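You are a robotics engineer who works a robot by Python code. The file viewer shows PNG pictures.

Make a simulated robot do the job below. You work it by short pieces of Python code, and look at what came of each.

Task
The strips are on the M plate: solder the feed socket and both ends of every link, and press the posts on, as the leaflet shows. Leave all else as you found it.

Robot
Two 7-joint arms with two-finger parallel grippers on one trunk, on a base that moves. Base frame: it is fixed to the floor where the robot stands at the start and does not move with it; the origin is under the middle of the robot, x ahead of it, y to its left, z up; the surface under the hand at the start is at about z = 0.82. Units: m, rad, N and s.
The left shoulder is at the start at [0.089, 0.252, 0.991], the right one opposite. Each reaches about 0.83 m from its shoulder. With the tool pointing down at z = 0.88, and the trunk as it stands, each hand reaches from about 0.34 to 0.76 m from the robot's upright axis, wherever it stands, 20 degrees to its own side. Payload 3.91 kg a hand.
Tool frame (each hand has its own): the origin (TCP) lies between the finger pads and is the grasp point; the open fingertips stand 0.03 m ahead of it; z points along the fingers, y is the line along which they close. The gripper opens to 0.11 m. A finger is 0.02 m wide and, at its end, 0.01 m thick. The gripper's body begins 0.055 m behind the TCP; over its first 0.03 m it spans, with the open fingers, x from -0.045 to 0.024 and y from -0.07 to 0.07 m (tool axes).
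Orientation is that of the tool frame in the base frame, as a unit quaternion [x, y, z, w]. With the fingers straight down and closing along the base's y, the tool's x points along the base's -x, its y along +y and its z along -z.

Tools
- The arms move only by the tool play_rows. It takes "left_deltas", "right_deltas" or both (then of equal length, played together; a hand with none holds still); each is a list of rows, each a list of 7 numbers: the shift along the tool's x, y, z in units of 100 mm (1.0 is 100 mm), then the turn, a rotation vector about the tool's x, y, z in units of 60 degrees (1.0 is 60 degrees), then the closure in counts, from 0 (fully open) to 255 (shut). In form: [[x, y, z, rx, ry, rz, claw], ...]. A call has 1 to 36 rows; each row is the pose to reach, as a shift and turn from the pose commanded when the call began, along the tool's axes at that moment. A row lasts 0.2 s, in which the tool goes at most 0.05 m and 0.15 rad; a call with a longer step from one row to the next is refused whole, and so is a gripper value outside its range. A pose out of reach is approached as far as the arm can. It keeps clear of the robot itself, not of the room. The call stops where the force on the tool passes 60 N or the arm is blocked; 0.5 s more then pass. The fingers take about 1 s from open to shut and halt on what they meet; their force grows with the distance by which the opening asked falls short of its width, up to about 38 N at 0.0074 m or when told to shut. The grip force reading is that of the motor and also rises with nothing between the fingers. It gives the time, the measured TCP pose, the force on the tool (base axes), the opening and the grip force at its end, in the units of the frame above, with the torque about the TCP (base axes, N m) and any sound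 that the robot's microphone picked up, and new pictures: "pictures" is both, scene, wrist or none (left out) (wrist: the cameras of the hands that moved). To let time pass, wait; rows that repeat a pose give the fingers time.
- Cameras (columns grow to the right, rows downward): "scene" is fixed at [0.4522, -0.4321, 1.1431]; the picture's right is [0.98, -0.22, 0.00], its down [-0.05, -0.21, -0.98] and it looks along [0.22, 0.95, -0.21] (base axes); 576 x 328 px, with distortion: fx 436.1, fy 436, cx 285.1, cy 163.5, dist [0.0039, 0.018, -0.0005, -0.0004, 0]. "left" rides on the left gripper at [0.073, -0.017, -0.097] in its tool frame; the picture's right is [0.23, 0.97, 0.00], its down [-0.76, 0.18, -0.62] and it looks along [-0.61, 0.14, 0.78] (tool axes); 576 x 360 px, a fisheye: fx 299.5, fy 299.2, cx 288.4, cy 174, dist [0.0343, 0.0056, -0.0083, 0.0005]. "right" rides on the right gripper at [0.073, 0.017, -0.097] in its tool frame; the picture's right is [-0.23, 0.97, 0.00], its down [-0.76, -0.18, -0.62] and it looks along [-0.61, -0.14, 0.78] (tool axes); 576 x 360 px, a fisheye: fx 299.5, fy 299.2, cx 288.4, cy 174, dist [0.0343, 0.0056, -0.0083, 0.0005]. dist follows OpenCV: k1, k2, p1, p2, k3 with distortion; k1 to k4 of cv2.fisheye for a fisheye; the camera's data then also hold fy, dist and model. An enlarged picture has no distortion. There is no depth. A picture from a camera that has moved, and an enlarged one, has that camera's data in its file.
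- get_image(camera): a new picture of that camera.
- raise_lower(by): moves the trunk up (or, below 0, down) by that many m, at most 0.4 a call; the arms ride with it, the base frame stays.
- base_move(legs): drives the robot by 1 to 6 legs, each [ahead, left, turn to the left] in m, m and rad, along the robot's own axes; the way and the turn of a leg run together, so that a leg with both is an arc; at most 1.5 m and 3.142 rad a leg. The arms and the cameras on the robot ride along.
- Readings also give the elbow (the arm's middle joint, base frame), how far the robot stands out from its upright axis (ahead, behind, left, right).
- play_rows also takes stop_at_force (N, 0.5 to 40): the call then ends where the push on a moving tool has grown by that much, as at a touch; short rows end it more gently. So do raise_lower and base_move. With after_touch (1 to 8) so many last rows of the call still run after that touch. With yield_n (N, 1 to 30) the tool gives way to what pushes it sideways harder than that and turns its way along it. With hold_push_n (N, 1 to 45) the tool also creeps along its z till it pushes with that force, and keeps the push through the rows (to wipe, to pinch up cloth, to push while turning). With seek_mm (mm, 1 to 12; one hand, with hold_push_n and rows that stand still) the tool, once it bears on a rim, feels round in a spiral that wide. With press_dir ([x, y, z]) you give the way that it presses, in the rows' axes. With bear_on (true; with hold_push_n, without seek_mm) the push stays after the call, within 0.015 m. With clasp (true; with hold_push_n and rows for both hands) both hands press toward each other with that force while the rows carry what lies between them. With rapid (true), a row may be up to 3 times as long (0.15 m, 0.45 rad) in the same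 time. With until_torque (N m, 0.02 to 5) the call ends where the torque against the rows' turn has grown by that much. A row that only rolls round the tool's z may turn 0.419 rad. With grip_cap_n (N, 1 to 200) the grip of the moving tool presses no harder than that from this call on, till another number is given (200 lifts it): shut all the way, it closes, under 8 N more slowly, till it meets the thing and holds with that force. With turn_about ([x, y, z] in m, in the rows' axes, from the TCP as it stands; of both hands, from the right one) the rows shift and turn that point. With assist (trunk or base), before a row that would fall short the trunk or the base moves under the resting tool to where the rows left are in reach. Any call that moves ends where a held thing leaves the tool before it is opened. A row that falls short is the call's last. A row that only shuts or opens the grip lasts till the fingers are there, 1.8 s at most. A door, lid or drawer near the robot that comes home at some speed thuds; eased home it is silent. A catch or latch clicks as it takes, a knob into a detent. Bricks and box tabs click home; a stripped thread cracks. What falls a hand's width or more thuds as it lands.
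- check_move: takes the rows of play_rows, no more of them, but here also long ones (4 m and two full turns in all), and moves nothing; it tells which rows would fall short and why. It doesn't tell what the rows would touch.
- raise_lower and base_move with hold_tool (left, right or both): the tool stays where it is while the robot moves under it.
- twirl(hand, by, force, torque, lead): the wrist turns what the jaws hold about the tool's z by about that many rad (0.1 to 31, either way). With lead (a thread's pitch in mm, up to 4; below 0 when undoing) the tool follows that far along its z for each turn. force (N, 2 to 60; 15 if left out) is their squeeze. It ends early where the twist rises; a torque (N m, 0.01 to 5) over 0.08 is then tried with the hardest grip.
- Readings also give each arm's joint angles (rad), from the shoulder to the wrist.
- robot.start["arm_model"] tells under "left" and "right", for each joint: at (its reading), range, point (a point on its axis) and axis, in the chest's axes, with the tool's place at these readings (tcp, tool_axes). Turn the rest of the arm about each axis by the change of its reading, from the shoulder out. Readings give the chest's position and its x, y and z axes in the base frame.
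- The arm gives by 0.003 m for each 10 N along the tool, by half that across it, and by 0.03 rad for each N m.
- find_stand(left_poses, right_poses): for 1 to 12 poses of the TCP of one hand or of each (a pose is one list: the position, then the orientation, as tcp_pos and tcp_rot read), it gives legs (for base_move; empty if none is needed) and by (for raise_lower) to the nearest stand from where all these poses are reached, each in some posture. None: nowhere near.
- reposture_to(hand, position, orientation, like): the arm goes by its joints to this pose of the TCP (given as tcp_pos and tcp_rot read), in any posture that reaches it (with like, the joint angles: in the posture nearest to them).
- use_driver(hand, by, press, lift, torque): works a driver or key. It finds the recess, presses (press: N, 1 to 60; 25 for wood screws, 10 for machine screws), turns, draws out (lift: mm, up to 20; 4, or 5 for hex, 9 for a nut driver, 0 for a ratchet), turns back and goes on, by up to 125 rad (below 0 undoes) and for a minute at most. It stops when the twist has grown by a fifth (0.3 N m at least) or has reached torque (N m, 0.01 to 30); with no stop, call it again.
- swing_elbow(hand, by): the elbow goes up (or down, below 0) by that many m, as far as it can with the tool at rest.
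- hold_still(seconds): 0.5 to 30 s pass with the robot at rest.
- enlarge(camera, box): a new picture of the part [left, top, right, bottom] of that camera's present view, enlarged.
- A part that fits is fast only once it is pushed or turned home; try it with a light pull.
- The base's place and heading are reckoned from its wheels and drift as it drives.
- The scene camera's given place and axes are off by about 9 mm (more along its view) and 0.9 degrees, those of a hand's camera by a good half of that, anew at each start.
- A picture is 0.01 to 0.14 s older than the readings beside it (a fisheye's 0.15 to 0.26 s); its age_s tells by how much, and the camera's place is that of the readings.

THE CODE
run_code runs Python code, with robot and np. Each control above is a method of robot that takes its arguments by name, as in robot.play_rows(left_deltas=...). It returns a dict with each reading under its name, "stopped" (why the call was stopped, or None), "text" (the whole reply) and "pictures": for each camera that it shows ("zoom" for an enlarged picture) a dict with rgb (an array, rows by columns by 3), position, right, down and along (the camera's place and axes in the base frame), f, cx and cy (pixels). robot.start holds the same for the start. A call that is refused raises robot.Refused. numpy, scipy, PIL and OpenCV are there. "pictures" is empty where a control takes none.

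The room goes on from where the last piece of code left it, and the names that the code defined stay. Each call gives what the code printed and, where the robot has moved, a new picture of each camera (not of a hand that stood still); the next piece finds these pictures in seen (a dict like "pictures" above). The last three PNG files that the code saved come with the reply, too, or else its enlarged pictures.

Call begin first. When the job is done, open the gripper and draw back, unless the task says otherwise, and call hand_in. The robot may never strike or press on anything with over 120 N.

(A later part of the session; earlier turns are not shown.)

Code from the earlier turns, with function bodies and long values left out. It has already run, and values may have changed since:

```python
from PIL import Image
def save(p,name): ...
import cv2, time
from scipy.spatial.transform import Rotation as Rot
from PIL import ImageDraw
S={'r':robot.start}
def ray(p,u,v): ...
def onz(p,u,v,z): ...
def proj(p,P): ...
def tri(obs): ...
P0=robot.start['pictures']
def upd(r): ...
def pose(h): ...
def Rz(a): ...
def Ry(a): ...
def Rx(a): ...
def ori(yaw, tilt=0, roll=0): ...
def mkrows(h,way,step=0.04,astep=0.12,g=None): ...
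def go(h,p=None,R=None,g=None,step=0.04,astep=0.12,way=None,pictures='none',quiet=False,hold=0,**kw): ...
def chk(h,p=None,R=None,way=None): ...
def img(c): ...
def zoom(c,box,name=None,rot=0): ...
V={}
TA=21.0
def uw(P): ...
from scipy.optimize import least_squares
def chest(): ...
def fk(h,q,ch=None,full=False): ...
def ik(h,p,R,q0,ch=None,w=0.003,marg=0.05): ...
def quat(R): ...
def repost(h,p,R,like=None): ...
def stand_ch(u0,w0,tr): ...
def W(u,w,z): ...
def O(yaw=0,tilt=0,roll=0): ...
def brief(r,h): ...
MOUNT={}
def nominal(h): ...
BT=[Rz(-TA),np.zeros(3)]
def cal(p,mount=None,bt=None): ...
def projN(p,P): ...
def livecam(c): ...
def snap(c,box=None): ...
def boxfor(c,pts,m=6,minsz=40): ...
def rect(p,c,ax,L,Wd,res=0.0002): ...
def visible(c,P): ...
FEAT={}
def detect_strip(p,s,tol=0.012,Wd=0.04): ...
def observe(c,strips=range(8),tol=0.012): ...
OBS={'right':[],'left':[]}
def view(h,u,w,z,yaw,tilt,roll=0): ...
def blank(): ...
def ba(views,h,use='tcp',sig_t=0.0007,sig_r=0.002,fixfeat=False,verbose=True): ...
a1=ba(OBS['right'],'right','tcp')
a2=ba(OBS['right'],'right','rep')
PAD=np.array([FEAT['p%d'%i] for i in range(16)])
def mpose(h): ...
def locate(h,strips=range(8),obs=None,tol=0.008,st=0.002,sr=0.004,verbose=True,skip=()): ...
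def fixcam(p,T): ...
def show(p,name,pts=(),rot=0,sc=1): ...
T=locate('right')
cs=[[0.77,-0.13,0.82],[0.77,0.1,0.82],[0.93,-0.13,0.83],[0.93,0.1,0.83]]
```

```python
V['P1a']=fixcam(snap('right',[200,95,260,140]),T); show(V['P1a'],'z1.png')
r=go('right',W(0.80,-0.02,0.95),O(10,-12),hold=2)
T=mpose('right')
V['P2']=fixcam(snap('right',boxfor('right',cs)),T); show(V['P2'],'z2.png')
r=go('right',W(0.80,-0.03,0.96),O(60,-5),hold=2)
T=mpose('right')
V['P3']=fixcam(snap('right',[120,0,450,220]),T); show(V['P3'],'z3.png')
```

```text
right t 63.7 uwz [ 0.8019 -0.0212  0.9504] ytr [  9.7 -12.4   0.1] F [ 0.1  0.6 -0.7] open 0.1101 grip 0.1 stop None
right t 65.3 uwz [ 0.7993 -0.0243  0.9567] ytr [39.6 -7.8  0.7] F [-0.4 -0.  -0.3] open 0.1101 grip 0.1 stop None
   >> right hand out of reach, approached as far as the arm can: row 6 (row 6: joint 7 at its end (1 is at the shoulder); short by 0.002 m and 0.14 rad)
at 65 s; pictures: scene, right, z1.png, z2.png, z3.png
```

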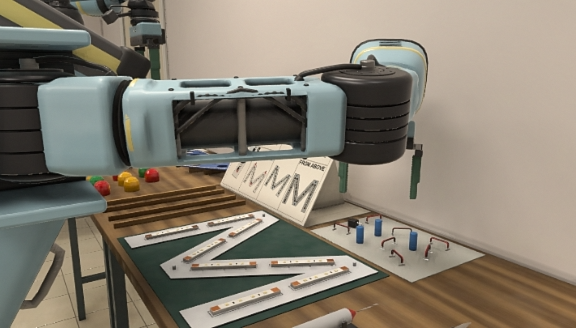

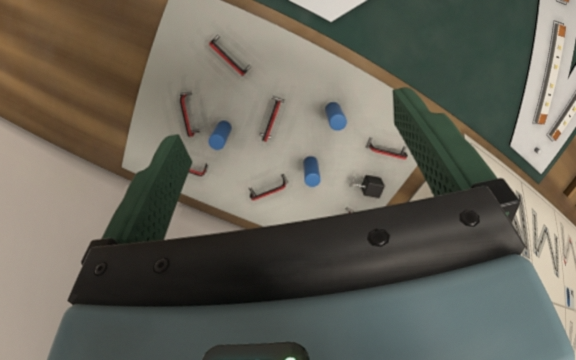

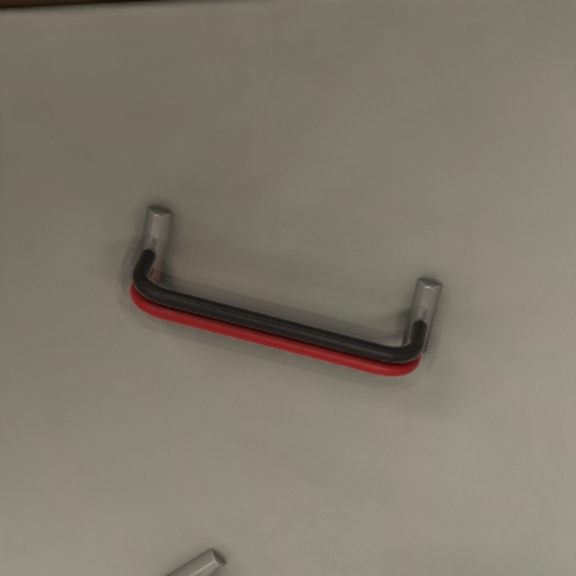

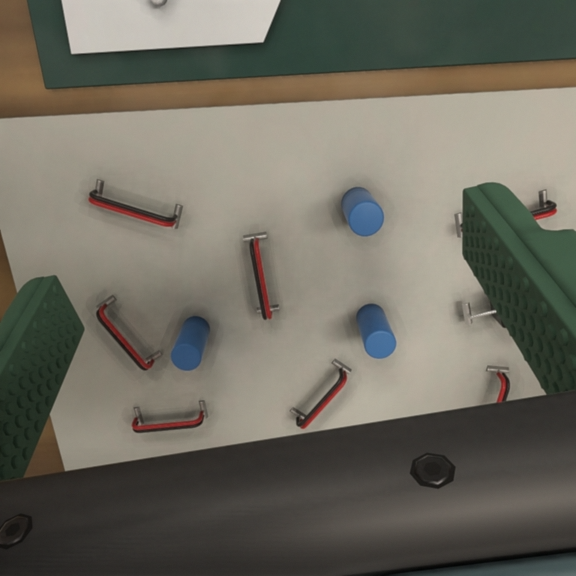

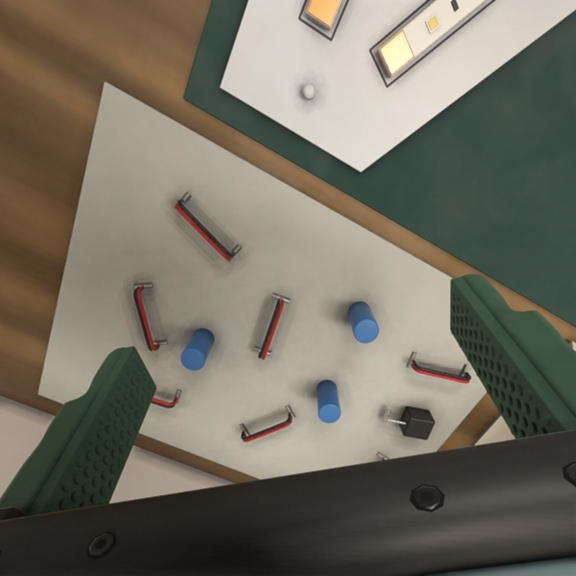

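```python
# scene camera calibration: start from hand-picked pads in the reference zoom
sp=dict(V['S0a']); sp['cam']='scene'
man={'p15':(208,285),'p14':(328,249),'p13':(368,236),'p12':(466,205),'p11':(437,190),'p10':(325,195),'p9':(283,196),'p8':(168,200),'p7':(153,185),'p6':(221,149),'p0':(76,139),'p1':(168,122),'p3':(280,100)}
def fitscene(obs,m0):
    dirs=np.array([[(uv[0]-q['cx'])/q['f'],(uv[1]-q['cy'])/q['f'],1] for q,k,uv in obs]); dirs/=np.linalg.norm(dirs,axis=1)[:,None]
    F=np.array([Rz(TA)@(FEAT[k] if isinstance(k,str) else k) for q,k,uv in obs])
    def f(d):
        v=(F-m0[0]-d[:3])@(Rot.from_rotvec(d[3:]).as_matrix()@m0[1]); v/=np.linalg.norm(v,axis=1)[:,None]
        return np.r_[((v-dirs)/0.0003).ravel(),d[:3]/0.02,d[3:]/0.03]
    s=least_squares(f,np.zeros(6),loss='soft_l1',f_scale=2,x_scale=1e-3); d=s.x
    print('scene d',d*1000,'rms mrad',np.sqrt(np.mean(s.fun[:-6]**2))*0.3)
    return m0[0]+d[:3],Rot.from_rotvec(d[3:]).as_matrix()@m0[1]
SC0=(np.array(P0['scene']['position']),np.array([P0['scene'][k] for k in ('right','down','along')]).T)
U_,_,Vt=np.linalg.svd(SC0[1]); SC0=(SC0[0],U_@Vt)
MOUNT['scene']=fitscene([(sp,k,uv) for k,uv in man.items()],SC0)
so=observe('scene',tol=0.005); print(len(so),[k for q,k,uv in so])
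if len(so)>8: MOUNT['scene']=fitscene(so,SC0)
sb=dict(V['S0b']); sb['cam']='scene'; sb=cal(sb)
P1,P2,P3=V['P1'],V['P2'],V['P3']
feet={'A':[[(P1,105,210),(P2,98,191),(P3,184,200),(sb,314,249)],[(P1,185,230),(P2,178,214),(P3,232,252),(sb,277,215)]],
'B':[[(P1,118,305),(P2,107,303),(P3,143,286),(sb,406,226)],[(P1,163,353),(P2,151,359),(P3,159,343)]],
'C':[[(P1,151,397),(P2,138,415),(sb,489,190)],[(P1,212,393),(P2,203,409),(P3,178,396)]],
'D':[[(P1,262,246),(P2,255,236),(P3,280,298),(sb,239,186)],[(P1,275,308),(P2,267,310),(sb,286,165)]],
'E':[[(P1,305,397),(P2,300,415),(P3,245,430)],[(P1,345,355),(P2,341,367),(P3,290,411),(sb,279,131)]],
'F':[[(P1,460,234),(P2,459,224),(P3,412,361),(sb,111,127)],[(P2,544,199),(sb,55,112)]],
'G':[[(P1,490,355),(P2,497,369),(P3,382,457),(sb,181,86)],[(P1,473,401),(sb,235,76)]]}
LK={}
for n,(a,b) in feet.items():
    A,ea=tri(a);B,eb=tri(b); LK[n]=[A,B]; print(n,A,B,round(np.linalg.norm(A-B),4),'ang',np.degrees(np.arctan2(*(B-A)[1::-1])).round(1),ea,eb)
for n,o in dict(post1=[(P1,369,250),(P2,365,218),(P3,366,329),(sb,154,102)],post2=[(P1,381,350),(P2,379,344),(P3,329,410),(sb,224,77)],post3=[(P1,201,363),(P2,186,357),(P3,194,358),(sb,359,126)],
  pegR=[(P1,163,36),(P3,308,92),(sb,132,240)],barA=[(P1,143,235),(P2,133,214),(P3,204,232),(sb,296,204)],barD=[(P1,270,287),(P2,261,280),(P3,269,329),(sb,263,150)]).items(): print(n,*tri(o))
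print('sheet',tri([(P3,105,82),(sb,353,316)]))
blank()
```

```text
scene d [-3.8472 -0.5718 -3.0626  6.2922  4.9297 22.6028] rms mrad 0.5006354624382826
32 ['p0', 'p1', 'r0', 'r1', 'p2', 'p3', 'r2', 'r3', 'p4', 'p5', 'r4', 'r5', 'p6', 'p7', 'r6', 'r7', 'p8', 'p9', 'r8', 'r9', 'p10', 'p11', 'r10', 'r11', 'p12', 'p13', 'r12', 'r13', 'p14', 'p15', 'r14', 'r15']
scene d [-6.1947 -2.935  -1.3395  6.092   4.9172 19.6372] rms mrad 0.0638963992168473
A [ 0.7905 -0.0961  0.8231] [ 0.8028 -0.0623  0.8233] 0.036 ang 70.0 [0.49, 1.15, 2.06, 0.92] [0.09, 1.17, 1.05, 1.03]
B [ 0.8439 -0.1021  0.8226] [ 0.8703 -0.0822  0.8306] 0.034 ang 37.0 [0.64, 1.29, 1.34, 0.54] [1.01, 1.41, 1.51]
C [ 0.9083 -0.0973  0.8229] [ 0.9017 -0.0601  0.829 ] 0.0384 ang 100.1 [1.31, 0.89, 0.51] [1.13, 1.0, 1.59]
D [ 0.8141 -0.0276  0.8226] [ 0.8494 -0.0243  0.8239] 0.0355 ang 5.4 [0.56, 1.23, 1.71, 0.59] [1.15, 0.7, 0.57]
E [ 0.9063 -0.0096  0.8299] [0.8827 0.0124 0.823 ] 0.033 ang 137.1 [0.7, 0.9, 1.01] [0.43, 1.27, 1.56, 0.51]
F [0.8124 0.0639 0.8239] [0.8027 0.0973 0.8236] 0.0347 ang 106.2 [0.87, 1.63, 2.54, 0.94] [0.3, 0.3]
G [0.8865 0.0898 0.8239] [0.9226 0.0856 0.8231] 0.0363 ang -6.7 [0.55, 0.99, 1.5, 0.46] [1.63, 1.63]
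post1 [0.7999 0.0178 0.8541] [0.57, 1.04, 1.61, 0.52]
post2 [0.8544 0.0254 0.8541] [0.71, 1.09, 1.23, 0.74]
post3 [ 0.8585 -0.0594  0.8534] [0.91, 1.36, 1.92, 1.03]
pegR [ 0.7203 -0.0573  0.8299] [1.1, 1.06, 0.43]
barA [ 0.7978 -0.0786  0.8358] [0.38, 0.78, 1.14, 0.48]
barD [ 0.83   -0.0257  0.8359] [2.13, 0.58, 0.67, 1.72]
sheet (array([ 0.76  , -0.1451,  0.8205]), [0.99, 0.99])
at 65 s; pictures: b.png
```

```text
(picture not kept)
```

```python
def sz(P,name=None,px=54,pts=()):
    p=snap('scene',boxfor('scene',[P],0,px)); 
    if name: show(p,name,pts)
    return p
V['sA']=sz([0.88,-0.08,0.83],'z1.png',80)
V['sS']=sz([0.83,0.07,0.83],'z2.png',70)
V['sE']=sz([0.81,-0.05,0.83],'z3.png',70)
```

```text
at 65 s; pictures: z1.png, z2.png, z3.png
```

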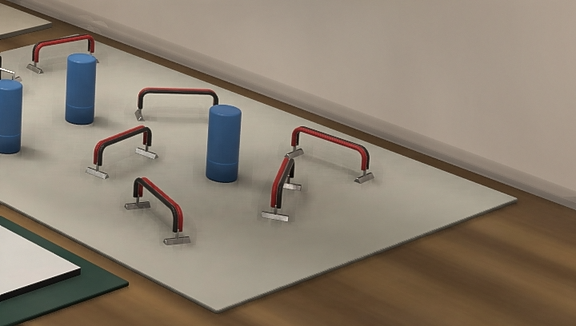

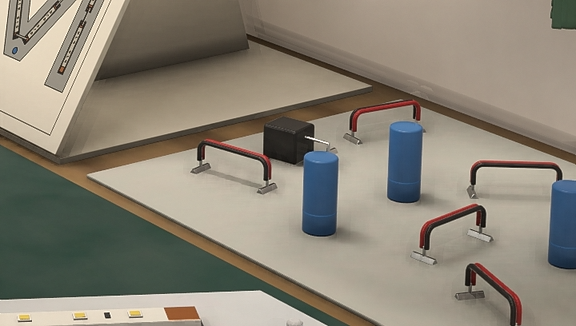

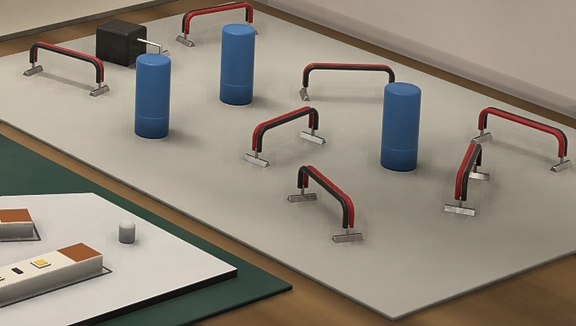

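```python
def cnt(op): return int(round(255*(1-op/0.11)))
def M2B(P,R=None):
    p=BT[0].T@(np.array(P)-BT[1]); return p if R is None else (p,BT[0].T@R)
def sz(P,name=None,px=96,pts=()):
    uv=projN(livecam('scene'),np.array(P)); hh=px*328/576/2
    u=np.clip(uv[0],px/2,576-px/2); v=np.clip(uv[1],hh,328-hh)
    p=snap('scene',[u-px/2,v-hh,u+px/2,v+hh])
    if name: show(p,name,pts,sc=2)
    return p
r=go('right',way=[(W(0.66,0.04,0.96),O(0,0)),(W(0.56,-0.015,0.90),O(-20,0))],g=cnt(0.016),hold=3,pictures='wrist')
T=locate('right'); print(T[0])
op=S['r']['right_opening']
tips=[T[0]+T[1]@np.array([x,y,0.03]) for x in (-0.01,0.01) for y in (-op/2,op/2,-op/2-0.01,op/2+0.01)]
p=sz(T[0]+T[1]@np.array([0,0,0.015]),'z1.png',110,tips)
q=fixcam(snap('right',[200,70,380,230]),T); show(q,'z2.png',tips)
```

```text
right t 68.0 uwz [ 0.5592 -0.0163  0.9009] ytr [-19.7  -0.1   0.1] F [ 0.6 -0.7  1. ] open 0.0161 grip 0.1 stop None
  locate right 10 d mm/mrad [ 0.1 -0.1 -0.7 -2.2  0.1 -1.9] rms 0.3 sd [0.1  0.17 0.08]
[ 0.5593 -0.0164  0.9002]
at 68 s; pictures: scene, right, z1.png, z2.png
```

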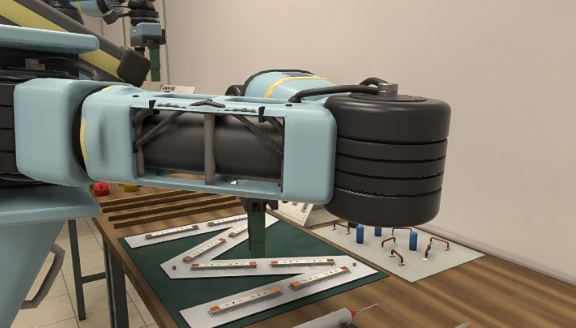

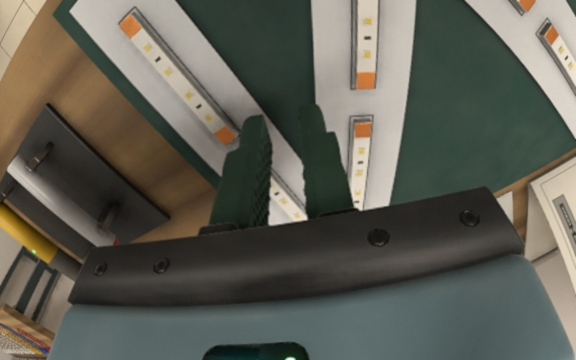

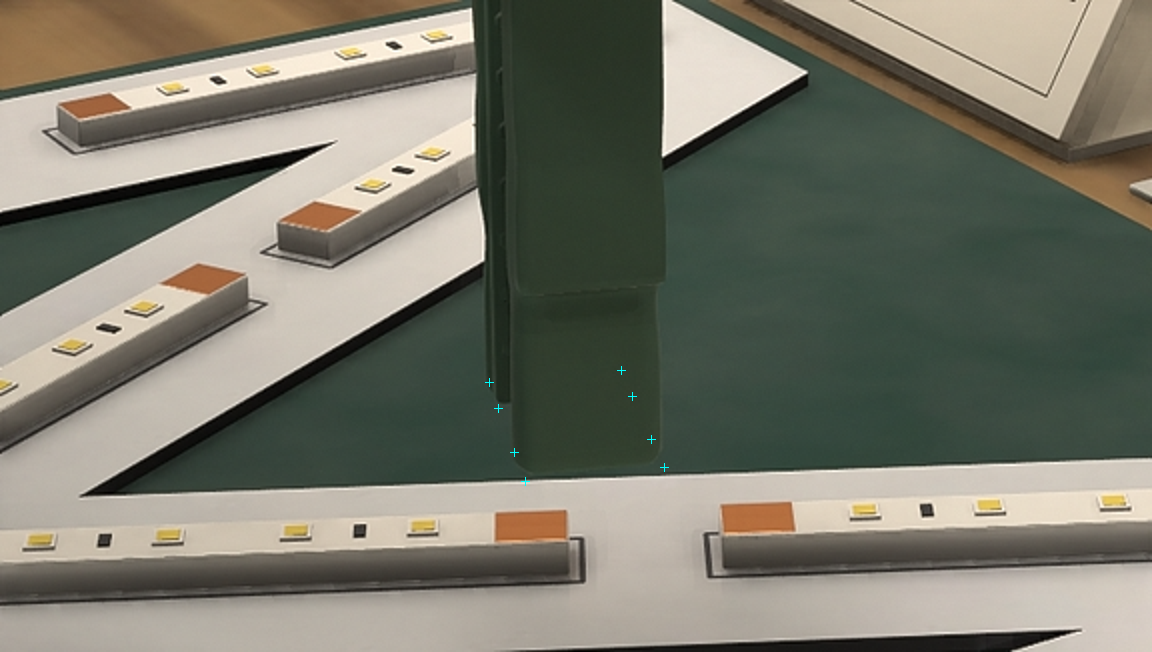

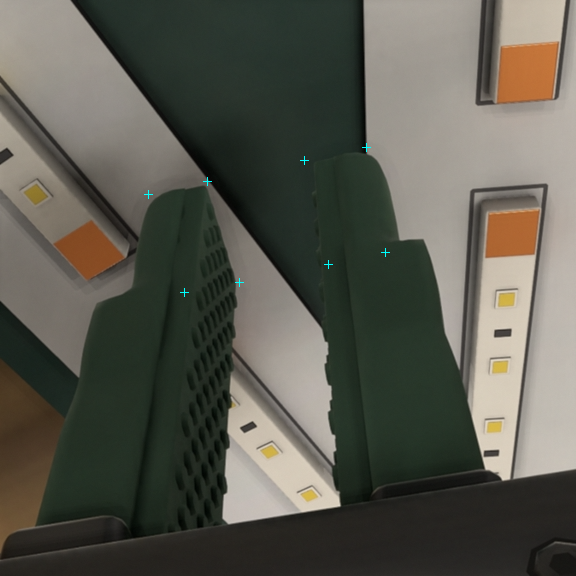

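```python
LM=dict(a=0.018,h=0.0145,r=0.0012,off=0.0011,c=0.004,z0=0.005)
def wirepts(side,m=LM):
    a,h,c=m['a'],m['h'],m['c']; th=np.linspace(0,np.pi/2,4)
    half=[[a,m['z0']+m['r']*0.6]]+[[a-c+c*np.cos(t),h-c+c*np.sin(t)] for t in th]
    pts=half+[[0,h]]+[[-x,z] for x,z in half[::-1]]
    return np.array([[x,side*m['off'],z] for x,z in pts])
def segd(X,uv,dep):
    A=uv[:-1]; B=uv[1:]; D=B-A; t=np.clip(((X[:,None]-A)*D).sum(-1)/((D*D).sum(-1)+1e-9),0,1)
    d=np.linalg.norm(X[:,None]-A-t[...,None]*D,axis=-1); i=d.argmin(1); j=np.arange(len(X))
    return d[j,i],dep[i]+(dep[i+1]-dep[i])*t[j,i]
def prep(p,pos,R,marg=0.006):
    I=cv2.GaussianBlur(np.asarray(p['rgb']).astype(np.float32),(0,0),0.7); R_,G_,B_=I[...,0],I[...,1],I[...,2]
    P=pos+wirepts(0)@R.T; uv=projN(p,P); dep=(P-p['position'])@p['along']; sc=p['f']/dep.mean()
    st=max(1,int(round(sc*0.00035))); H,Wd=R_.shape
    lo=np.maximum(uv.min(0)-marg*sc,0).astype(int); hi=np.minimum(uv.max(0)+marg*sc,[Wd-1,H-1]).astype(int)
    xs,ys=np.meshgrid(np.arange(lo[0],hi[0],st),np.arange(lo[1],hi[1],st)); X=np.c_[xs.ravel(),ys.ravel()]
    X=X[segd(X.astype(float),uv,dep)[0]<marg*sc]
    r,g,b=[c[X[:,1],X[:,0]] for c in (R_,G_,B_)]
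    red=np.clip(((r-g)/(r+15)-0.15)/0.35,0,1)*np.clip(1-((g-b)/(r-b+5)-0.12)/0.1,0,1)
    bg=np.percentile(g,85); blk=np.clip((0.68*bg-g)/(0.28*bg),0,1)*np.clip(1-((r-g)/(r+15)-0.15)/0.35,0,1)
    green=(g>r*1.13+1); w=(~green).astype(float)
    return dict(p=p,X=X.astype(float),red=red,blk=blk,w=w,sc=sc,st=st)
def render(d,pos,R,m=LM,soft=0.0002):
    p=d['p']; o=[]
    for side in (1,-1):
        P=pos+wirepts(side,m)@R.T; dd,dep=segd(d['X'],projN(p,P),(P-p['position'])@p['along'])
        dm=dd*dep/p['f']; o.append((1/(1+np.exp(np.clip((dm-m['r'])/soft,-30,30))),dep-np.sqrt(np.maximum(m['r']**2-dm**2,0))))
    fr=1/(1+np.exp(np.clip((o[0][1]-o[1][1])/0.0002,-30,30)))
    return o[0][0]*(1-(1-fr)*o[1][0]), o[1][0]*(1-fr*o[0][0])
def fitlink(ps,pos,yaw,free=(0,1,5),shape=(),flip=False,R0=None,verbose=True,marg=0.006):
    # link frame: x along the bar, red wire on +y, origin under the middle at foot level
    best=None
    for fl in ([0,180] if flip else [0]):
        Ri=Rz(yaw+fl) if R0 is None else R0; pi=np.array(pos,float); ds=[prep(p,pi,Ri,marg) for p in ps]; x=np.zeros(len(free)+len(shape))
        def un(x):
            v=np.zeros(6); v[list(free)]=x[:len(free)]; m=dict(LM)
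            for k,dx in zip(shape,x[len(free):]): m[k]+=dx*1e-3
            return pi+v[:3]*1e-3,Ri@Rot.from_rotvec(v[3:]*0.05).as_matrix(),m
        for soft in (0.0008,0.0002):
            def f(x):
                P,R,m=un(x); out=[]
                for d in ds:
                    a,b=render(d,P,R,m,soft); out+=[(a-d['red'])*d['w'],0.7*(b-d['blk'])*d['w']]
                return np.concatenate(out)
            s=least_squares(f,x,diff_step=None,max_nfev=25,x_scale=1.0); x=s.x
        c=np.mean(s.fun**2)
        if best is None or c<best[0]: best=(c,)+un(x)
    c,P,R,m=best; e=Rot.from_matrix(R).as_euler('ZYX',degrees=True)
    if verbose: print('  link',P,'ypr',np.round(e,1),'cost %.4f'%c,{k:round(m[k]*1000,2) for k in shape})
    return P,R,m
def drawlink(p,P,R,name=None,m=LM):
    im=np.ascontiguousarray(np.asarray(p['rgb']).astype(np.uint8)).copy()
    for side,col in ((1,(255,255,0)),(-1,(0,255,255))):
        cv2.polylines(im,[np.round(projN(p,P+wirepts(side,m)@R.T)*16).astype(np.int32)],False,col,1,cv2.LINE_AA,4)
    for sx in (-1,1):
        cv2.polylines(im,[np.round(projN(p,P+np.array([[sx*0.018,-0.005,0.001],[sx*0.018,0.005,0.001]])@R.T)*16).astype(np.int32)],False,(0,255,0),1,cv2.LINE_AA,4)
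    if name: Image.fromarray(im).save(name)
    return im
ZSH=0.8215
def linkpts(P,R): return P+np.array([[x,y,z] for x in(-0.022,0.022) for y in (-0.007,0.007) for z in (0,0.017)])@R.T
def yawof(R): return float(np.degrees(np.arctan2(R[1,0],R[0,0])))
LP={}
for n,(A,B) in LK.items():
    c=(A+B)/2; c[2]=ZSH; y=np.degrees(np.arctan2(*(B-A)[1::-1])); print(n)
    P,R,m=fitlink([V['P1'],V['P2'],V['P3'],V['sE'] if n in 'ABCDF' else V['sS']][(2 if n=='F' else 0):(2 if n=='G' else 4)]+([V['sS']] if n=='G' else []),c,y,flip=True); LP[n]=(P,R)
p=dict(V['P2'])
for n in LP: p['rgb']=drawlink(p,*LP[n])
show(p,'z1.png',sc=2)
p=dict(V['sE'])
for n in LP: p['rgb']=drawlink(p,*LP[n])
show(p,'z2.png',sc=2)
```

```text
A
  link [ 0.7964 -0.0801  0.8215] ypr [-109.9    0.     0. ] cost 0.0211 {}
B
  link [ 0.8589 -0.0937  0.8215] ypr [31.4  0.   0. ] cost 0.0391 {}
C
  link [ 0.9081 -0.0795  0.8215] ypr [94.8  0.   0. ] cost 0.0247 {}
D
  link [ 0.8319 -0.0262  0.8215] ypr [6.7 0.  0. ] cost 0.0437 {}
E
  link [0.8961 0.0003 0.8215] ypr [-38.1   0.    0. ] cost 0.0338 {}
F
  link [0.8087 0.0818 0.8215] ypr [-76.9   0.    0. ] cost 0.0385 {}
G
  link [0.905  0.0883 0.8215] ypr [173.2   0.    0. ] cost 0.0780 {}
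at 68 s; pictures: z1.png, z2.png
```

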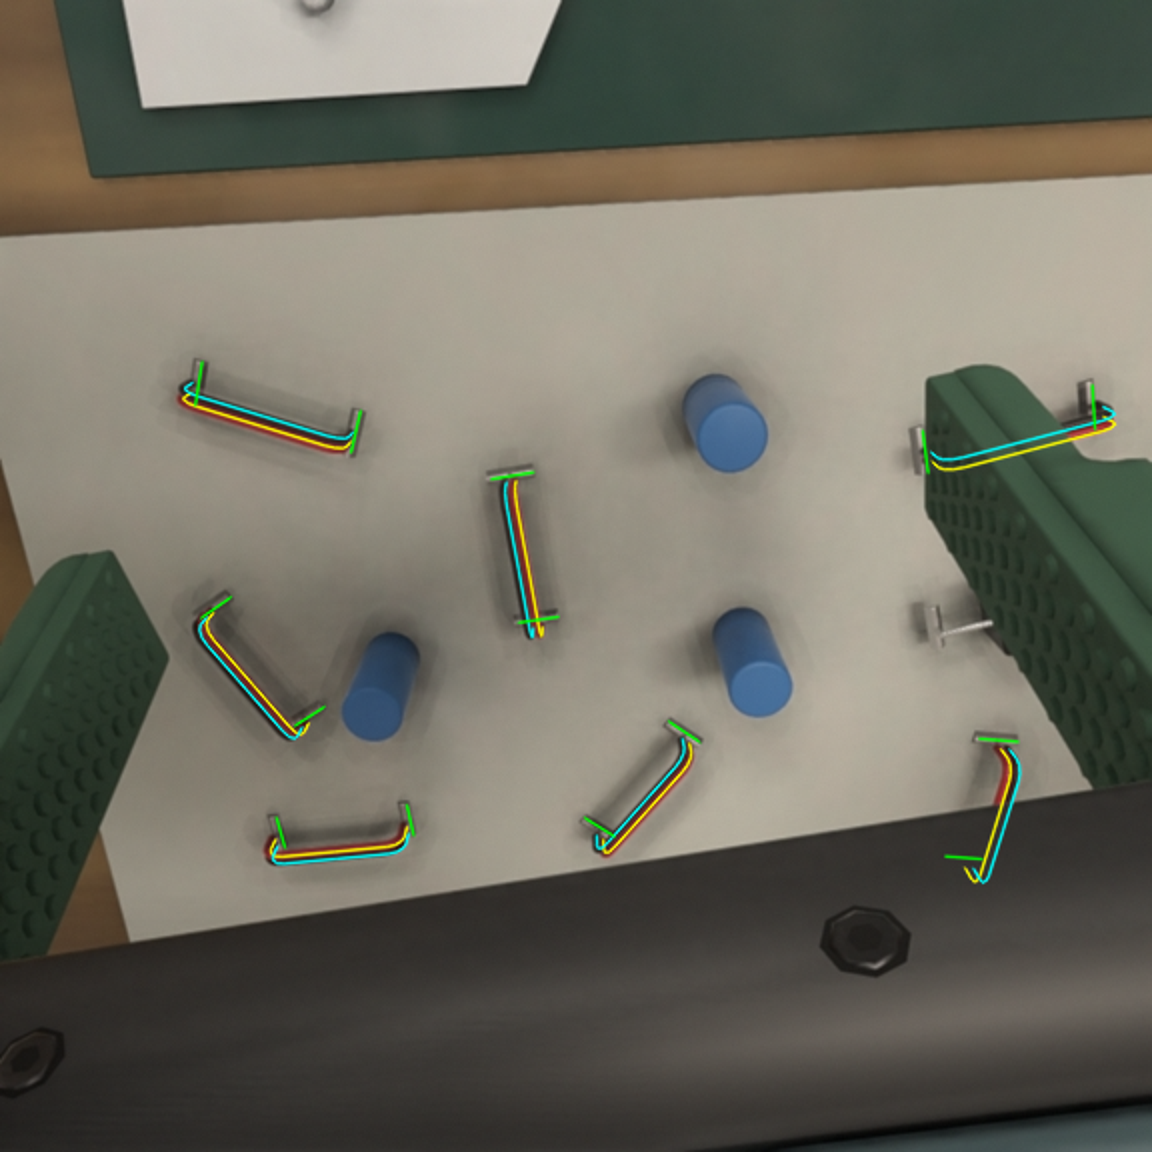

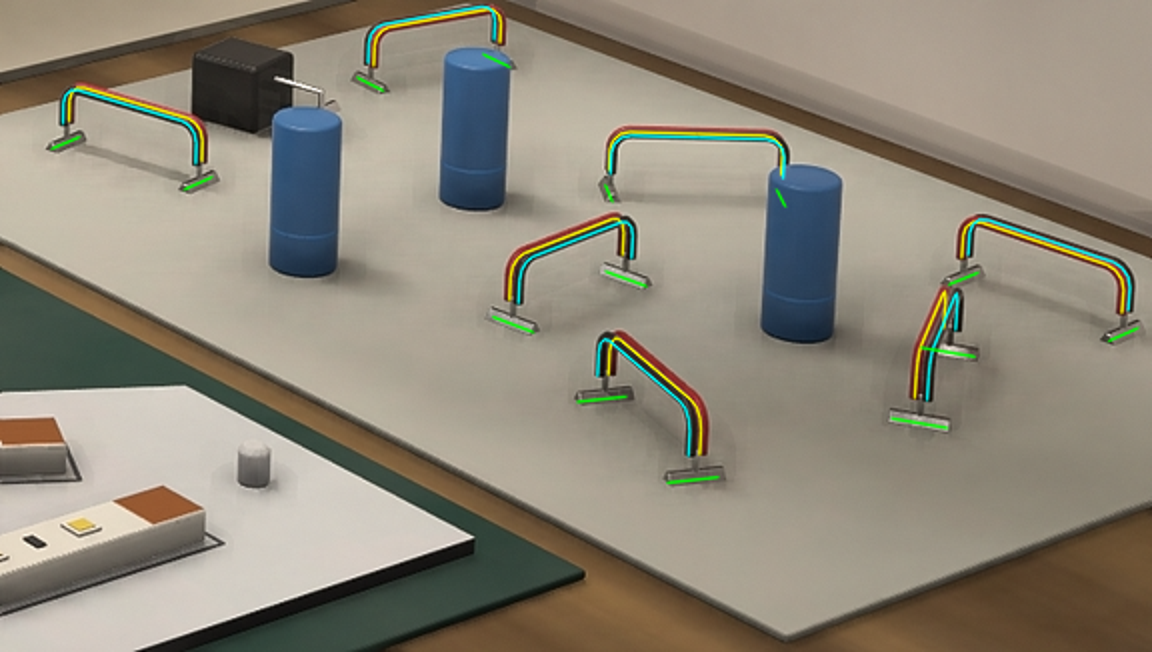

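```python
for n in 'ACE':
    P,R,m=fitlink([V['sE']],LP[n][0],yawof(LP[n][1]),free=(0,1,5) if False else (),shape=('h','r','off','c','z0'))
r=go('right',W(0.62,-0.03,1.0),O(0,0))
r=go('right',W(0.72,-0.05,1.08),O(30,20),hold=2,pictures='wrist')
V['Lf1']=snap('right'); show(V['Lf1'],'z1.png',sc=2)
V['Lf1s']=snap('scene'); show(V['Lf1s'],'z2.png',sc=2)
```

```text
link [ 0.7964 -0.0801  0.8215] ypr [-109.9    0.     0. ] cost 0.0128 {'h': np.float64(15.27), 'r': np.float64(0.95), 'off': np.float64(1.19), 'c': np.float64(4.4), 'z0': np.float64(6.47)}
  link [ 0.9081 -0.0795  0.8215] ypr [94.8  0.   0. ] cost 0.0181 {'h': np.float64(14.65), 'r': np.float64(1.06), 'off': np.float64(0.75), 'c': np.float64(3.93), 'z0': np.float64(5.93)}
  link [0.8961 0.0003 0.8215] ypr [-38.1   0.    0. ] cost 0.0069 {'h': np.float64(14.78), 'r': np.float64(0.86), 'off': np.float64(1.04), 'c': np.float64(4.06), 'z0': np.float64(5.54)}
right t 69.1 uwz [ 0.6198 -0.0311  1.0006] ytr [-0.2 -0.3  0.1] F [-0.3 -0.6  0.4] open 0.0161 grip 0.0 stop None
right t 70.7 uwz [ 0.7197 -0.0498  1.0795] ytr [30.  20.  -0.3] F [-0.5 -0.5  0.2] open 0.0161 grip 0.1 stop None
at 71 s; pictures: scene, right, z1.png, z2.png
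```

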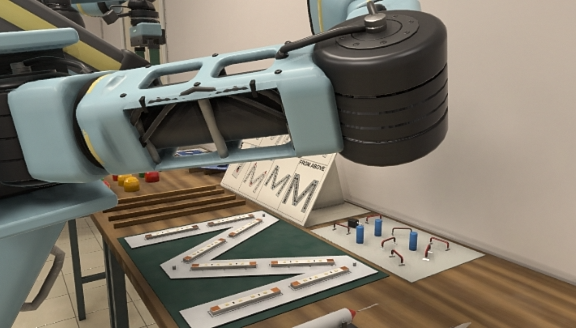

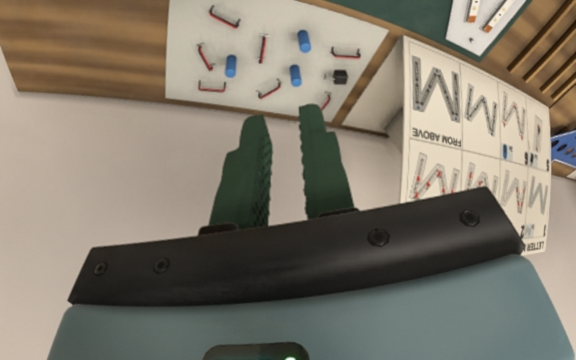

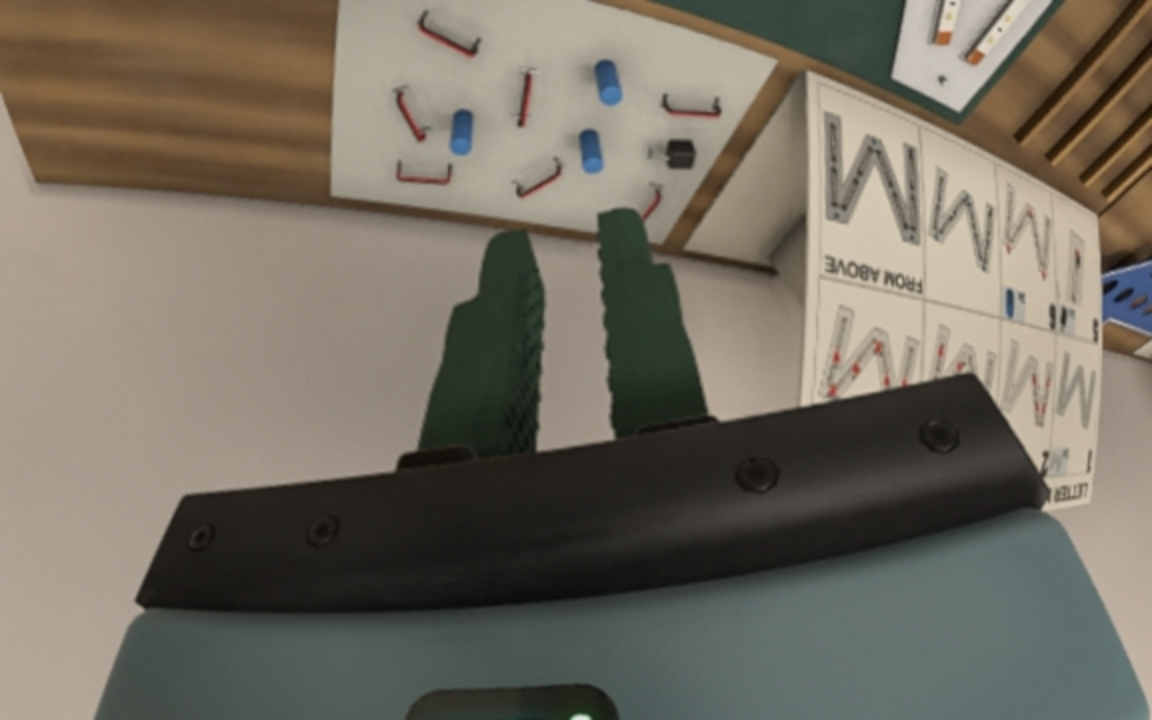

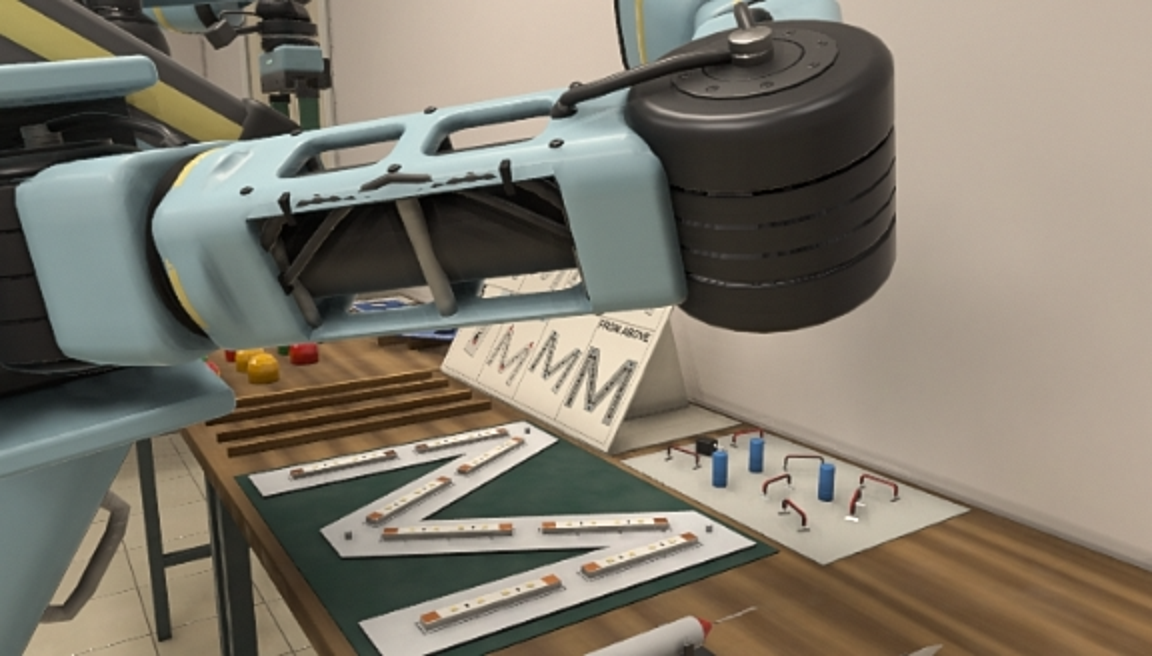

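```python
LM.update(h=0.0148,r=0.001,off=0.001,z0=0.0058)
s0=dict(V['S0']); s0['cam']='scene'; s0=cal(s0)
Lf=V['Lf1']
X,e=tri([(Lf,403.5,35.5),(s0,304,224.5)]); print('leaf BR',X,e)
for uv in [(360,98)]:
    o,d=ray(s0,*uv)
    for w in (0.13,0.14,0.15): print(' top',o+d*(w-o[1])/d[1])
o,d=ray(Lf,402,200); 
print('leaf edge ray',[o+d*(w-o[1])/d[1] for w in (0.13,0.14,0.15)])
print('base corner',tri([(Lf,343,126),(s0,371,211)]), onz(Lf,343,126,0.822))
print('table back',onz(Lf,18,91,0.82),onz(Lf,166,103,0.82),onz(Lf,330,127,0.82),onz(s0,575,283,0.82),onz(s0,485,253,0.82))
print('sheet',onz(Lf,166,98,ZSH),onz(Lf,388,30,ZSH))
def rep(p): 
    q=dict(p); 
    for k in ('position','right','down','along'): q[k]=Rz(-TA)@np.array(p[k])
    return q
R1=rep(V['R1']); print('wall foot',onz(R1,20,212,0.0),onz(R1,125,183,0.0))
R0_=rep(V['R0']); print('wall foot',onz(R0_,235,147,0.0),onz(R0_,272,130,0.0),onz(R0_,130,198,0))
show(R1,'z1.png',sc=2)
```

```text
leaf BR [0.7582 0.1421 0.8291] [0.35, 0.35]
 top [0.8932 0.13   1.0864]
 top [0.9022 0.14   1.0856]
 top [0.9113 0.15   1.0848]
leaf edge ray [array([0.8487, 0.13  , 1.0205]), array([0.8592, 0.14  , 1.0144]), array([0.8698, 0.15  , 1.0084])]
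base corner (array([0.9556, 0.1491, 0.821 ]), [0.35, 0.35]) [0.9549 0.1482 0.822 ]
table back [ 0.962  -0.4086  0.82  ] [ 0.9626 -0.146   0.82  ] [0.965 0.128 0.82 ] [ 0.9698 -0.2816  0.82  ] [ 0.9582 -0.1396  0.82  ]
sheet [ 0.9503 -0.1458  0.8215] [0.7617 0.1225 0.8215]
wall foot [ 1.0163 -2.2653  0.    ] [ 0.9792 -1.2306  0.    ]
wall foot [ 0.8911 -0.9656  0.    ] [ 0.9214 -0.7389  0.    ] [ 0.773  -1.8273  0.    ]
at 71 s; pictures: z1.png
```

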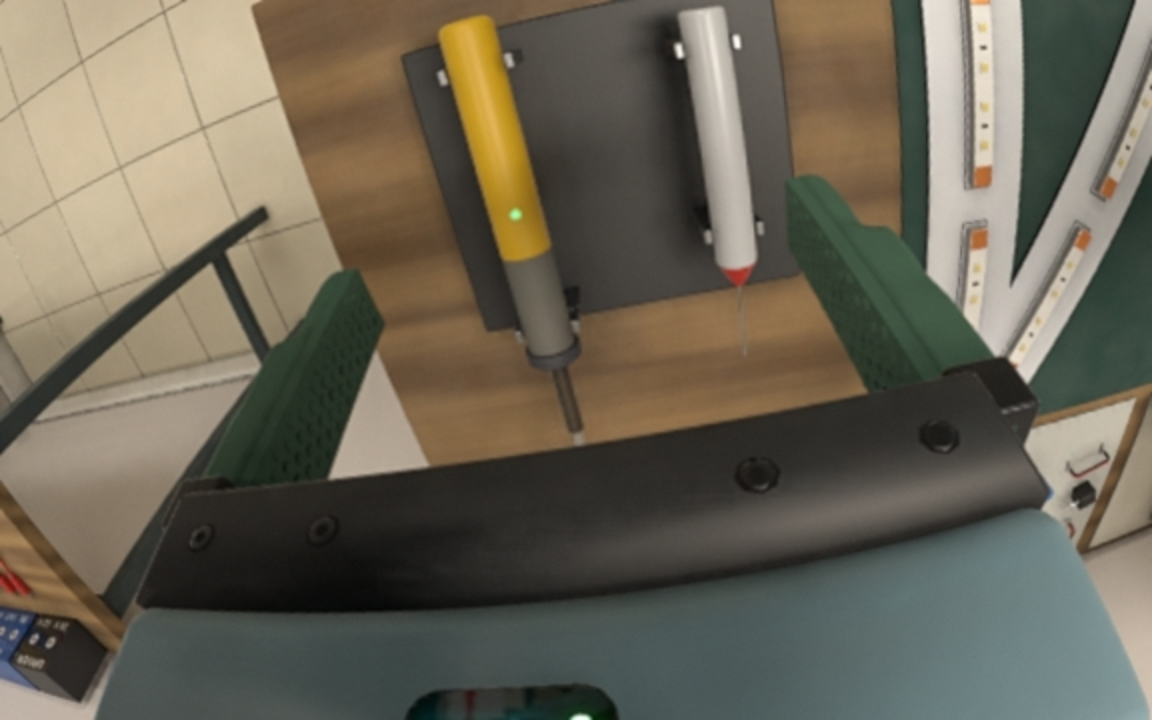

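```python
r=go('right',W(0.64,-0.03,1.0),O(0,0),g=255,hold=4)
def toolcam(p):
    return fixcam(p,(np.zeros(3),np.eye(3)))
q=toolcam(snap('right',[255,85,315,145])); show(q,'z1.png',[[0.01,y,z] for y in (-0.01,0,0.01) for z in (0.03,0.02,0.01,0.0)])
q=toolcam(snap('right'))
for uv in [(488,188),(92,247),(523,250),(69,302)]:
    o,d=ray(q,*uv); print(o+d*(0.024-o[0])/d[0])
TG=[((PAD[2*i+1]+PAD[2*i+2])/2, np.degrees(np.arctan2(*(PAD[2*i+2]-PAD[2*i+1])[1::-1]))) for i in range(7)]
for t in TG: print(t)
for i,y in zip(range(7),[-90,-90,28,-90,-28,-90,0]):
    c=TG[i][0]; print(i,end=' '); chk('right',way=[(W(c[0],c[1],0.95),O(y)),(W(c[0],c[1],0.867),O(y))])
```

```text
right t 72.8 uwz [ 0.639  -0.0291  0.9979] ytr [-0.   0.2 -0. ] F [-0.6 -0.5 -0.7] open 0.0 grip 27.1 stop None
[ 0.024   0.0544 -0.058 ]
[ 0.024  -0.0529 -0.0566]
[ 0.024   0.0535 -0.0762]
[ 0.024  -0.0519 -0.0756]
(array([0.5801, 0.2539, 0.831 ]), np.float64(-0.14295110226682042))
(array([0.6921, 0.2355, 0.831 ]), np.float64(-90.20161994073818))
(array([0.5932, 0.1649, 0.8311]), np.float64(-151.86017359382663))
(array([0.4943, 0.0942, 0.8312]), np.float64(-90.20352150571037))
(array([0.5929, 0.0229, 0.8312]), np.float64(-28.386389373654694))
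(array([ 0.6912, -0.0483,  0.8312]), np.float64(-90.55308307861124))
(array([ 0.5793, -0.066 ,  0.8313]), np.float64(179.7754396176175))
0 every row is in reach
1 every row is in reach
2 every row is in reach
3 every row is in reach
4 every row is in reach
5 every row is in reach
6 every row is in reach
at 73 s; pictures: scene, right, z1.png
```

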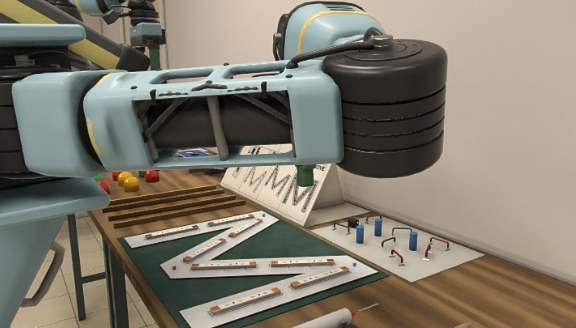

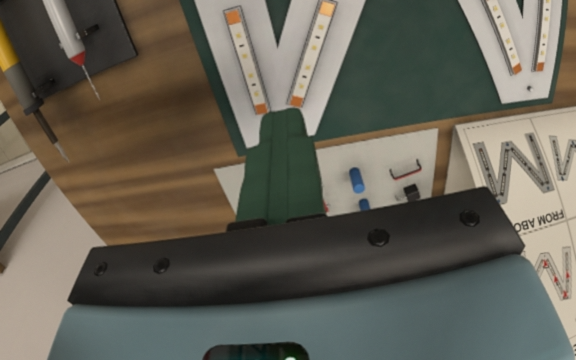

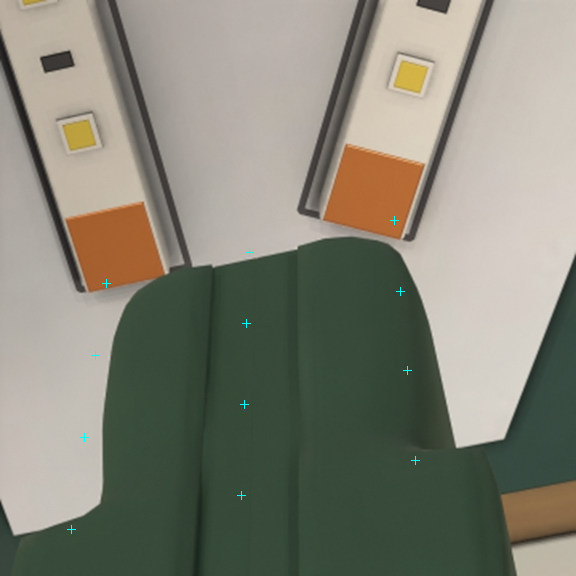

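```python
FY={'right':0.0004,'left':0.0}
def mgo(h,P=None,R=None,way=None,cur=None,**kw):
    # targets in the map frame; cur = better estimate of the present pose (map frame)
    way=way if way is not None else [(P,R)]
    t0,R0=cur if cur is not None else mpose(h); tb,Rb=pose(h); out=[]
    for P,R in way:
        out.append((None if P is None else tb+Rb@R0.T@(np.array(P)-t0), None if R is None else Rb@R0.T@R))
    return go(h,way=out,**kw)
def MO(yaw=0,tilt=0,roll=0): return ori(yaw,tilt,roll)
def tcp_for(tipc,R,h='right'):   # TCP so that the point between the fingertips is at tipc
    return np.array(tipc)-R@np.array([0,FY[h],0.03])
def look_link(n,free=(0,1,5),name=None,T=None,marg=0.006):
    P,R=LP[n]; p=snap('right',boxfor('right',linkpts(P,R),8))
    if T is not None: p=fixcam(p,T)
    P,R,m=fitlink([p],P,0,R0=R,free=free,marg=marg); LP[n]=(P,R)
    if name: drawlink(p,P,R,name)
    return p
GZ=0.007
def hover(n,yaw,dz,tilt=0,roll=0,op=0.016,via=None,**kw):
    P,R=LP[n]; y=yawof(R)+yaw; Rh=MO(y,tilt,roll); t=tcp_for(P+[0,0,GZ+dz],Rh)
    return mgo('right',way=(via or [])+[(t,Rh)],g=cnt(op),hold=2,**kw)
r=mgo('right',[0.75,-0.07,0.96],MO(-55),g=cnt(0.016))
hover('A',0,0.05); look_link('A',name='z1.png')
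hover('A',0,0.016); look_link('A',name='z2.png')
t,R=mpose('right'); print(R.T@(LP['A'][0]-t), yawof(LP['A'][1])-yawof(-R))
sz(LP['A'][0]+[0,0,0.015],'z3.png')
```

```text
right t 74.9 uwz [ 0.7523 -0.0699  0.9603] ytr [-55.2  -0.1  -0. ] F [ 0.4 -0.4 -0.4] open 0.0159 grip 0.0 stop None
right t 76.9 uwz [ 0.7972 -0.0811  0.9103] ytr [-109.7    0.1   -0.2] F [ 0.1  0.4 -0.7] open 0.0159 grip 0.0 stop None
  link [ 0.799  -0.0796  0.8215] ypr [-110.4    0.     0. ] cost 0.0102 {}
right t 77.7 uwz [ 0.7965 -0.0779  0.8739] ytr [-110.    -0.2    0.2] F [ 0.6  0.4 -0.9] open 0.0159 grip 0.0 stop None
  link [ 0.799  -0.0788  0.8215] ypr [-110.5    0.     0. ] cost 0.0097 {}
[-0.0002  0.0025  0.0524] -0.45274358845158247
at 78 s; pictures: scene, right, z1.png, z2.png, z3.png
```

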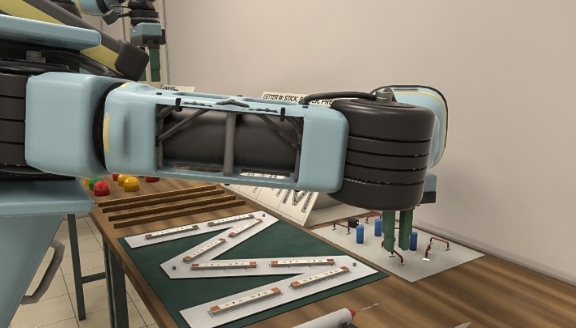

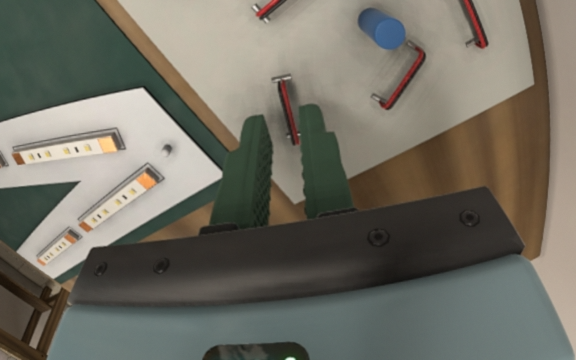

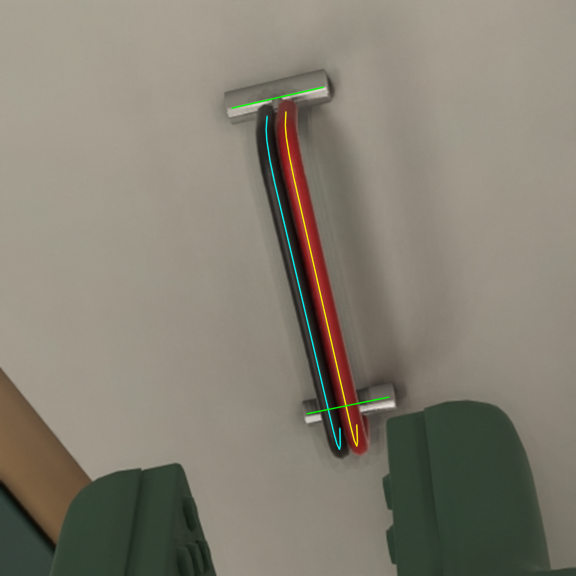

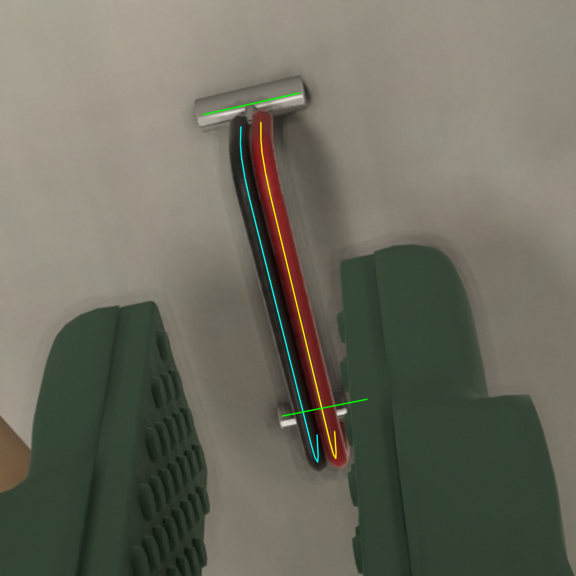

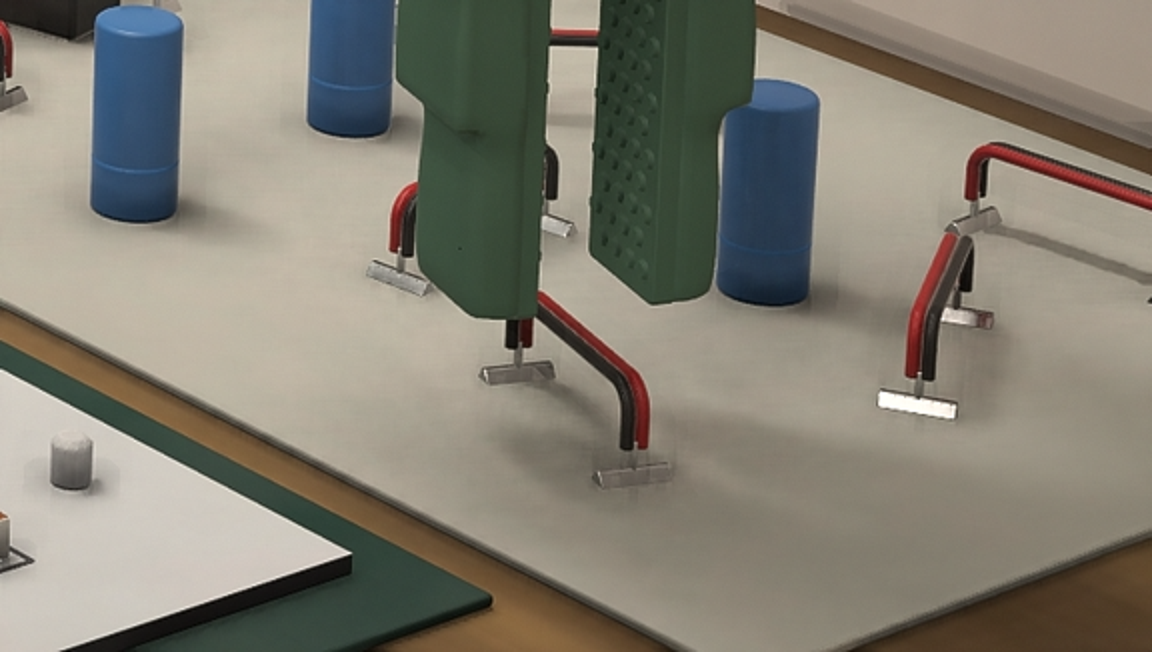

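```python
def rel(n):
    t,R=mpose('right'); v=R.T@(LP[n][0]-t); print('   in tool',np.round(v*1000,2),'dyaw %.2f'%((yawof(LP[n][1])-yawof(-R)+90)%180-90)); return v
for i in range(3):
    hover('A',0,0.012); look_link('A',name='z2.png'); rel('A')
```

```text
right t 78.4 uwz [ 0.7985 -0.0787  0.8703] ytr [-110.7    0.2    0.2] F [ 0.3  0.7 -0.4] open 0.0159 grip 0.1 stop None
  link [ 0.7984 -0.0791  0.8215] ypr [-110.6    0.     0. ] cost 0.0096 {}
   in tool [-0.31 -0.16 48.8 ] dyaw 0.07
right t 79.1 uwz [ 0.7984 -0.0787  0.8711] ytr [-110.6    0.1   -0.2] F [-0.4  0.1  0.7] open 0.0159 grip 0.1 stop None
  link [ 0.7982 -0.0789  0.8215] ypr [-110.5    0.     0. ] cost 0.0097 {}
   in tool [-0.28  0.07 49.6 ] dyaw 0.09
right t 79.8 uwz [ 0.798  -0.0793  0.8693] ytr [-110.5    0.     0.2] F [0.6 0.3 0.1] open 0.0159 grip 0.0 stop None
  link [ 0.7988 -0.0785  0.8215] ypr [-110.5    0.     0. ] cost 0.0096 {}
   in tool [ 1.07  0.35 47.8 ] dyaw 0.03
at 80 s; pictures: scene, right, z2.png
```

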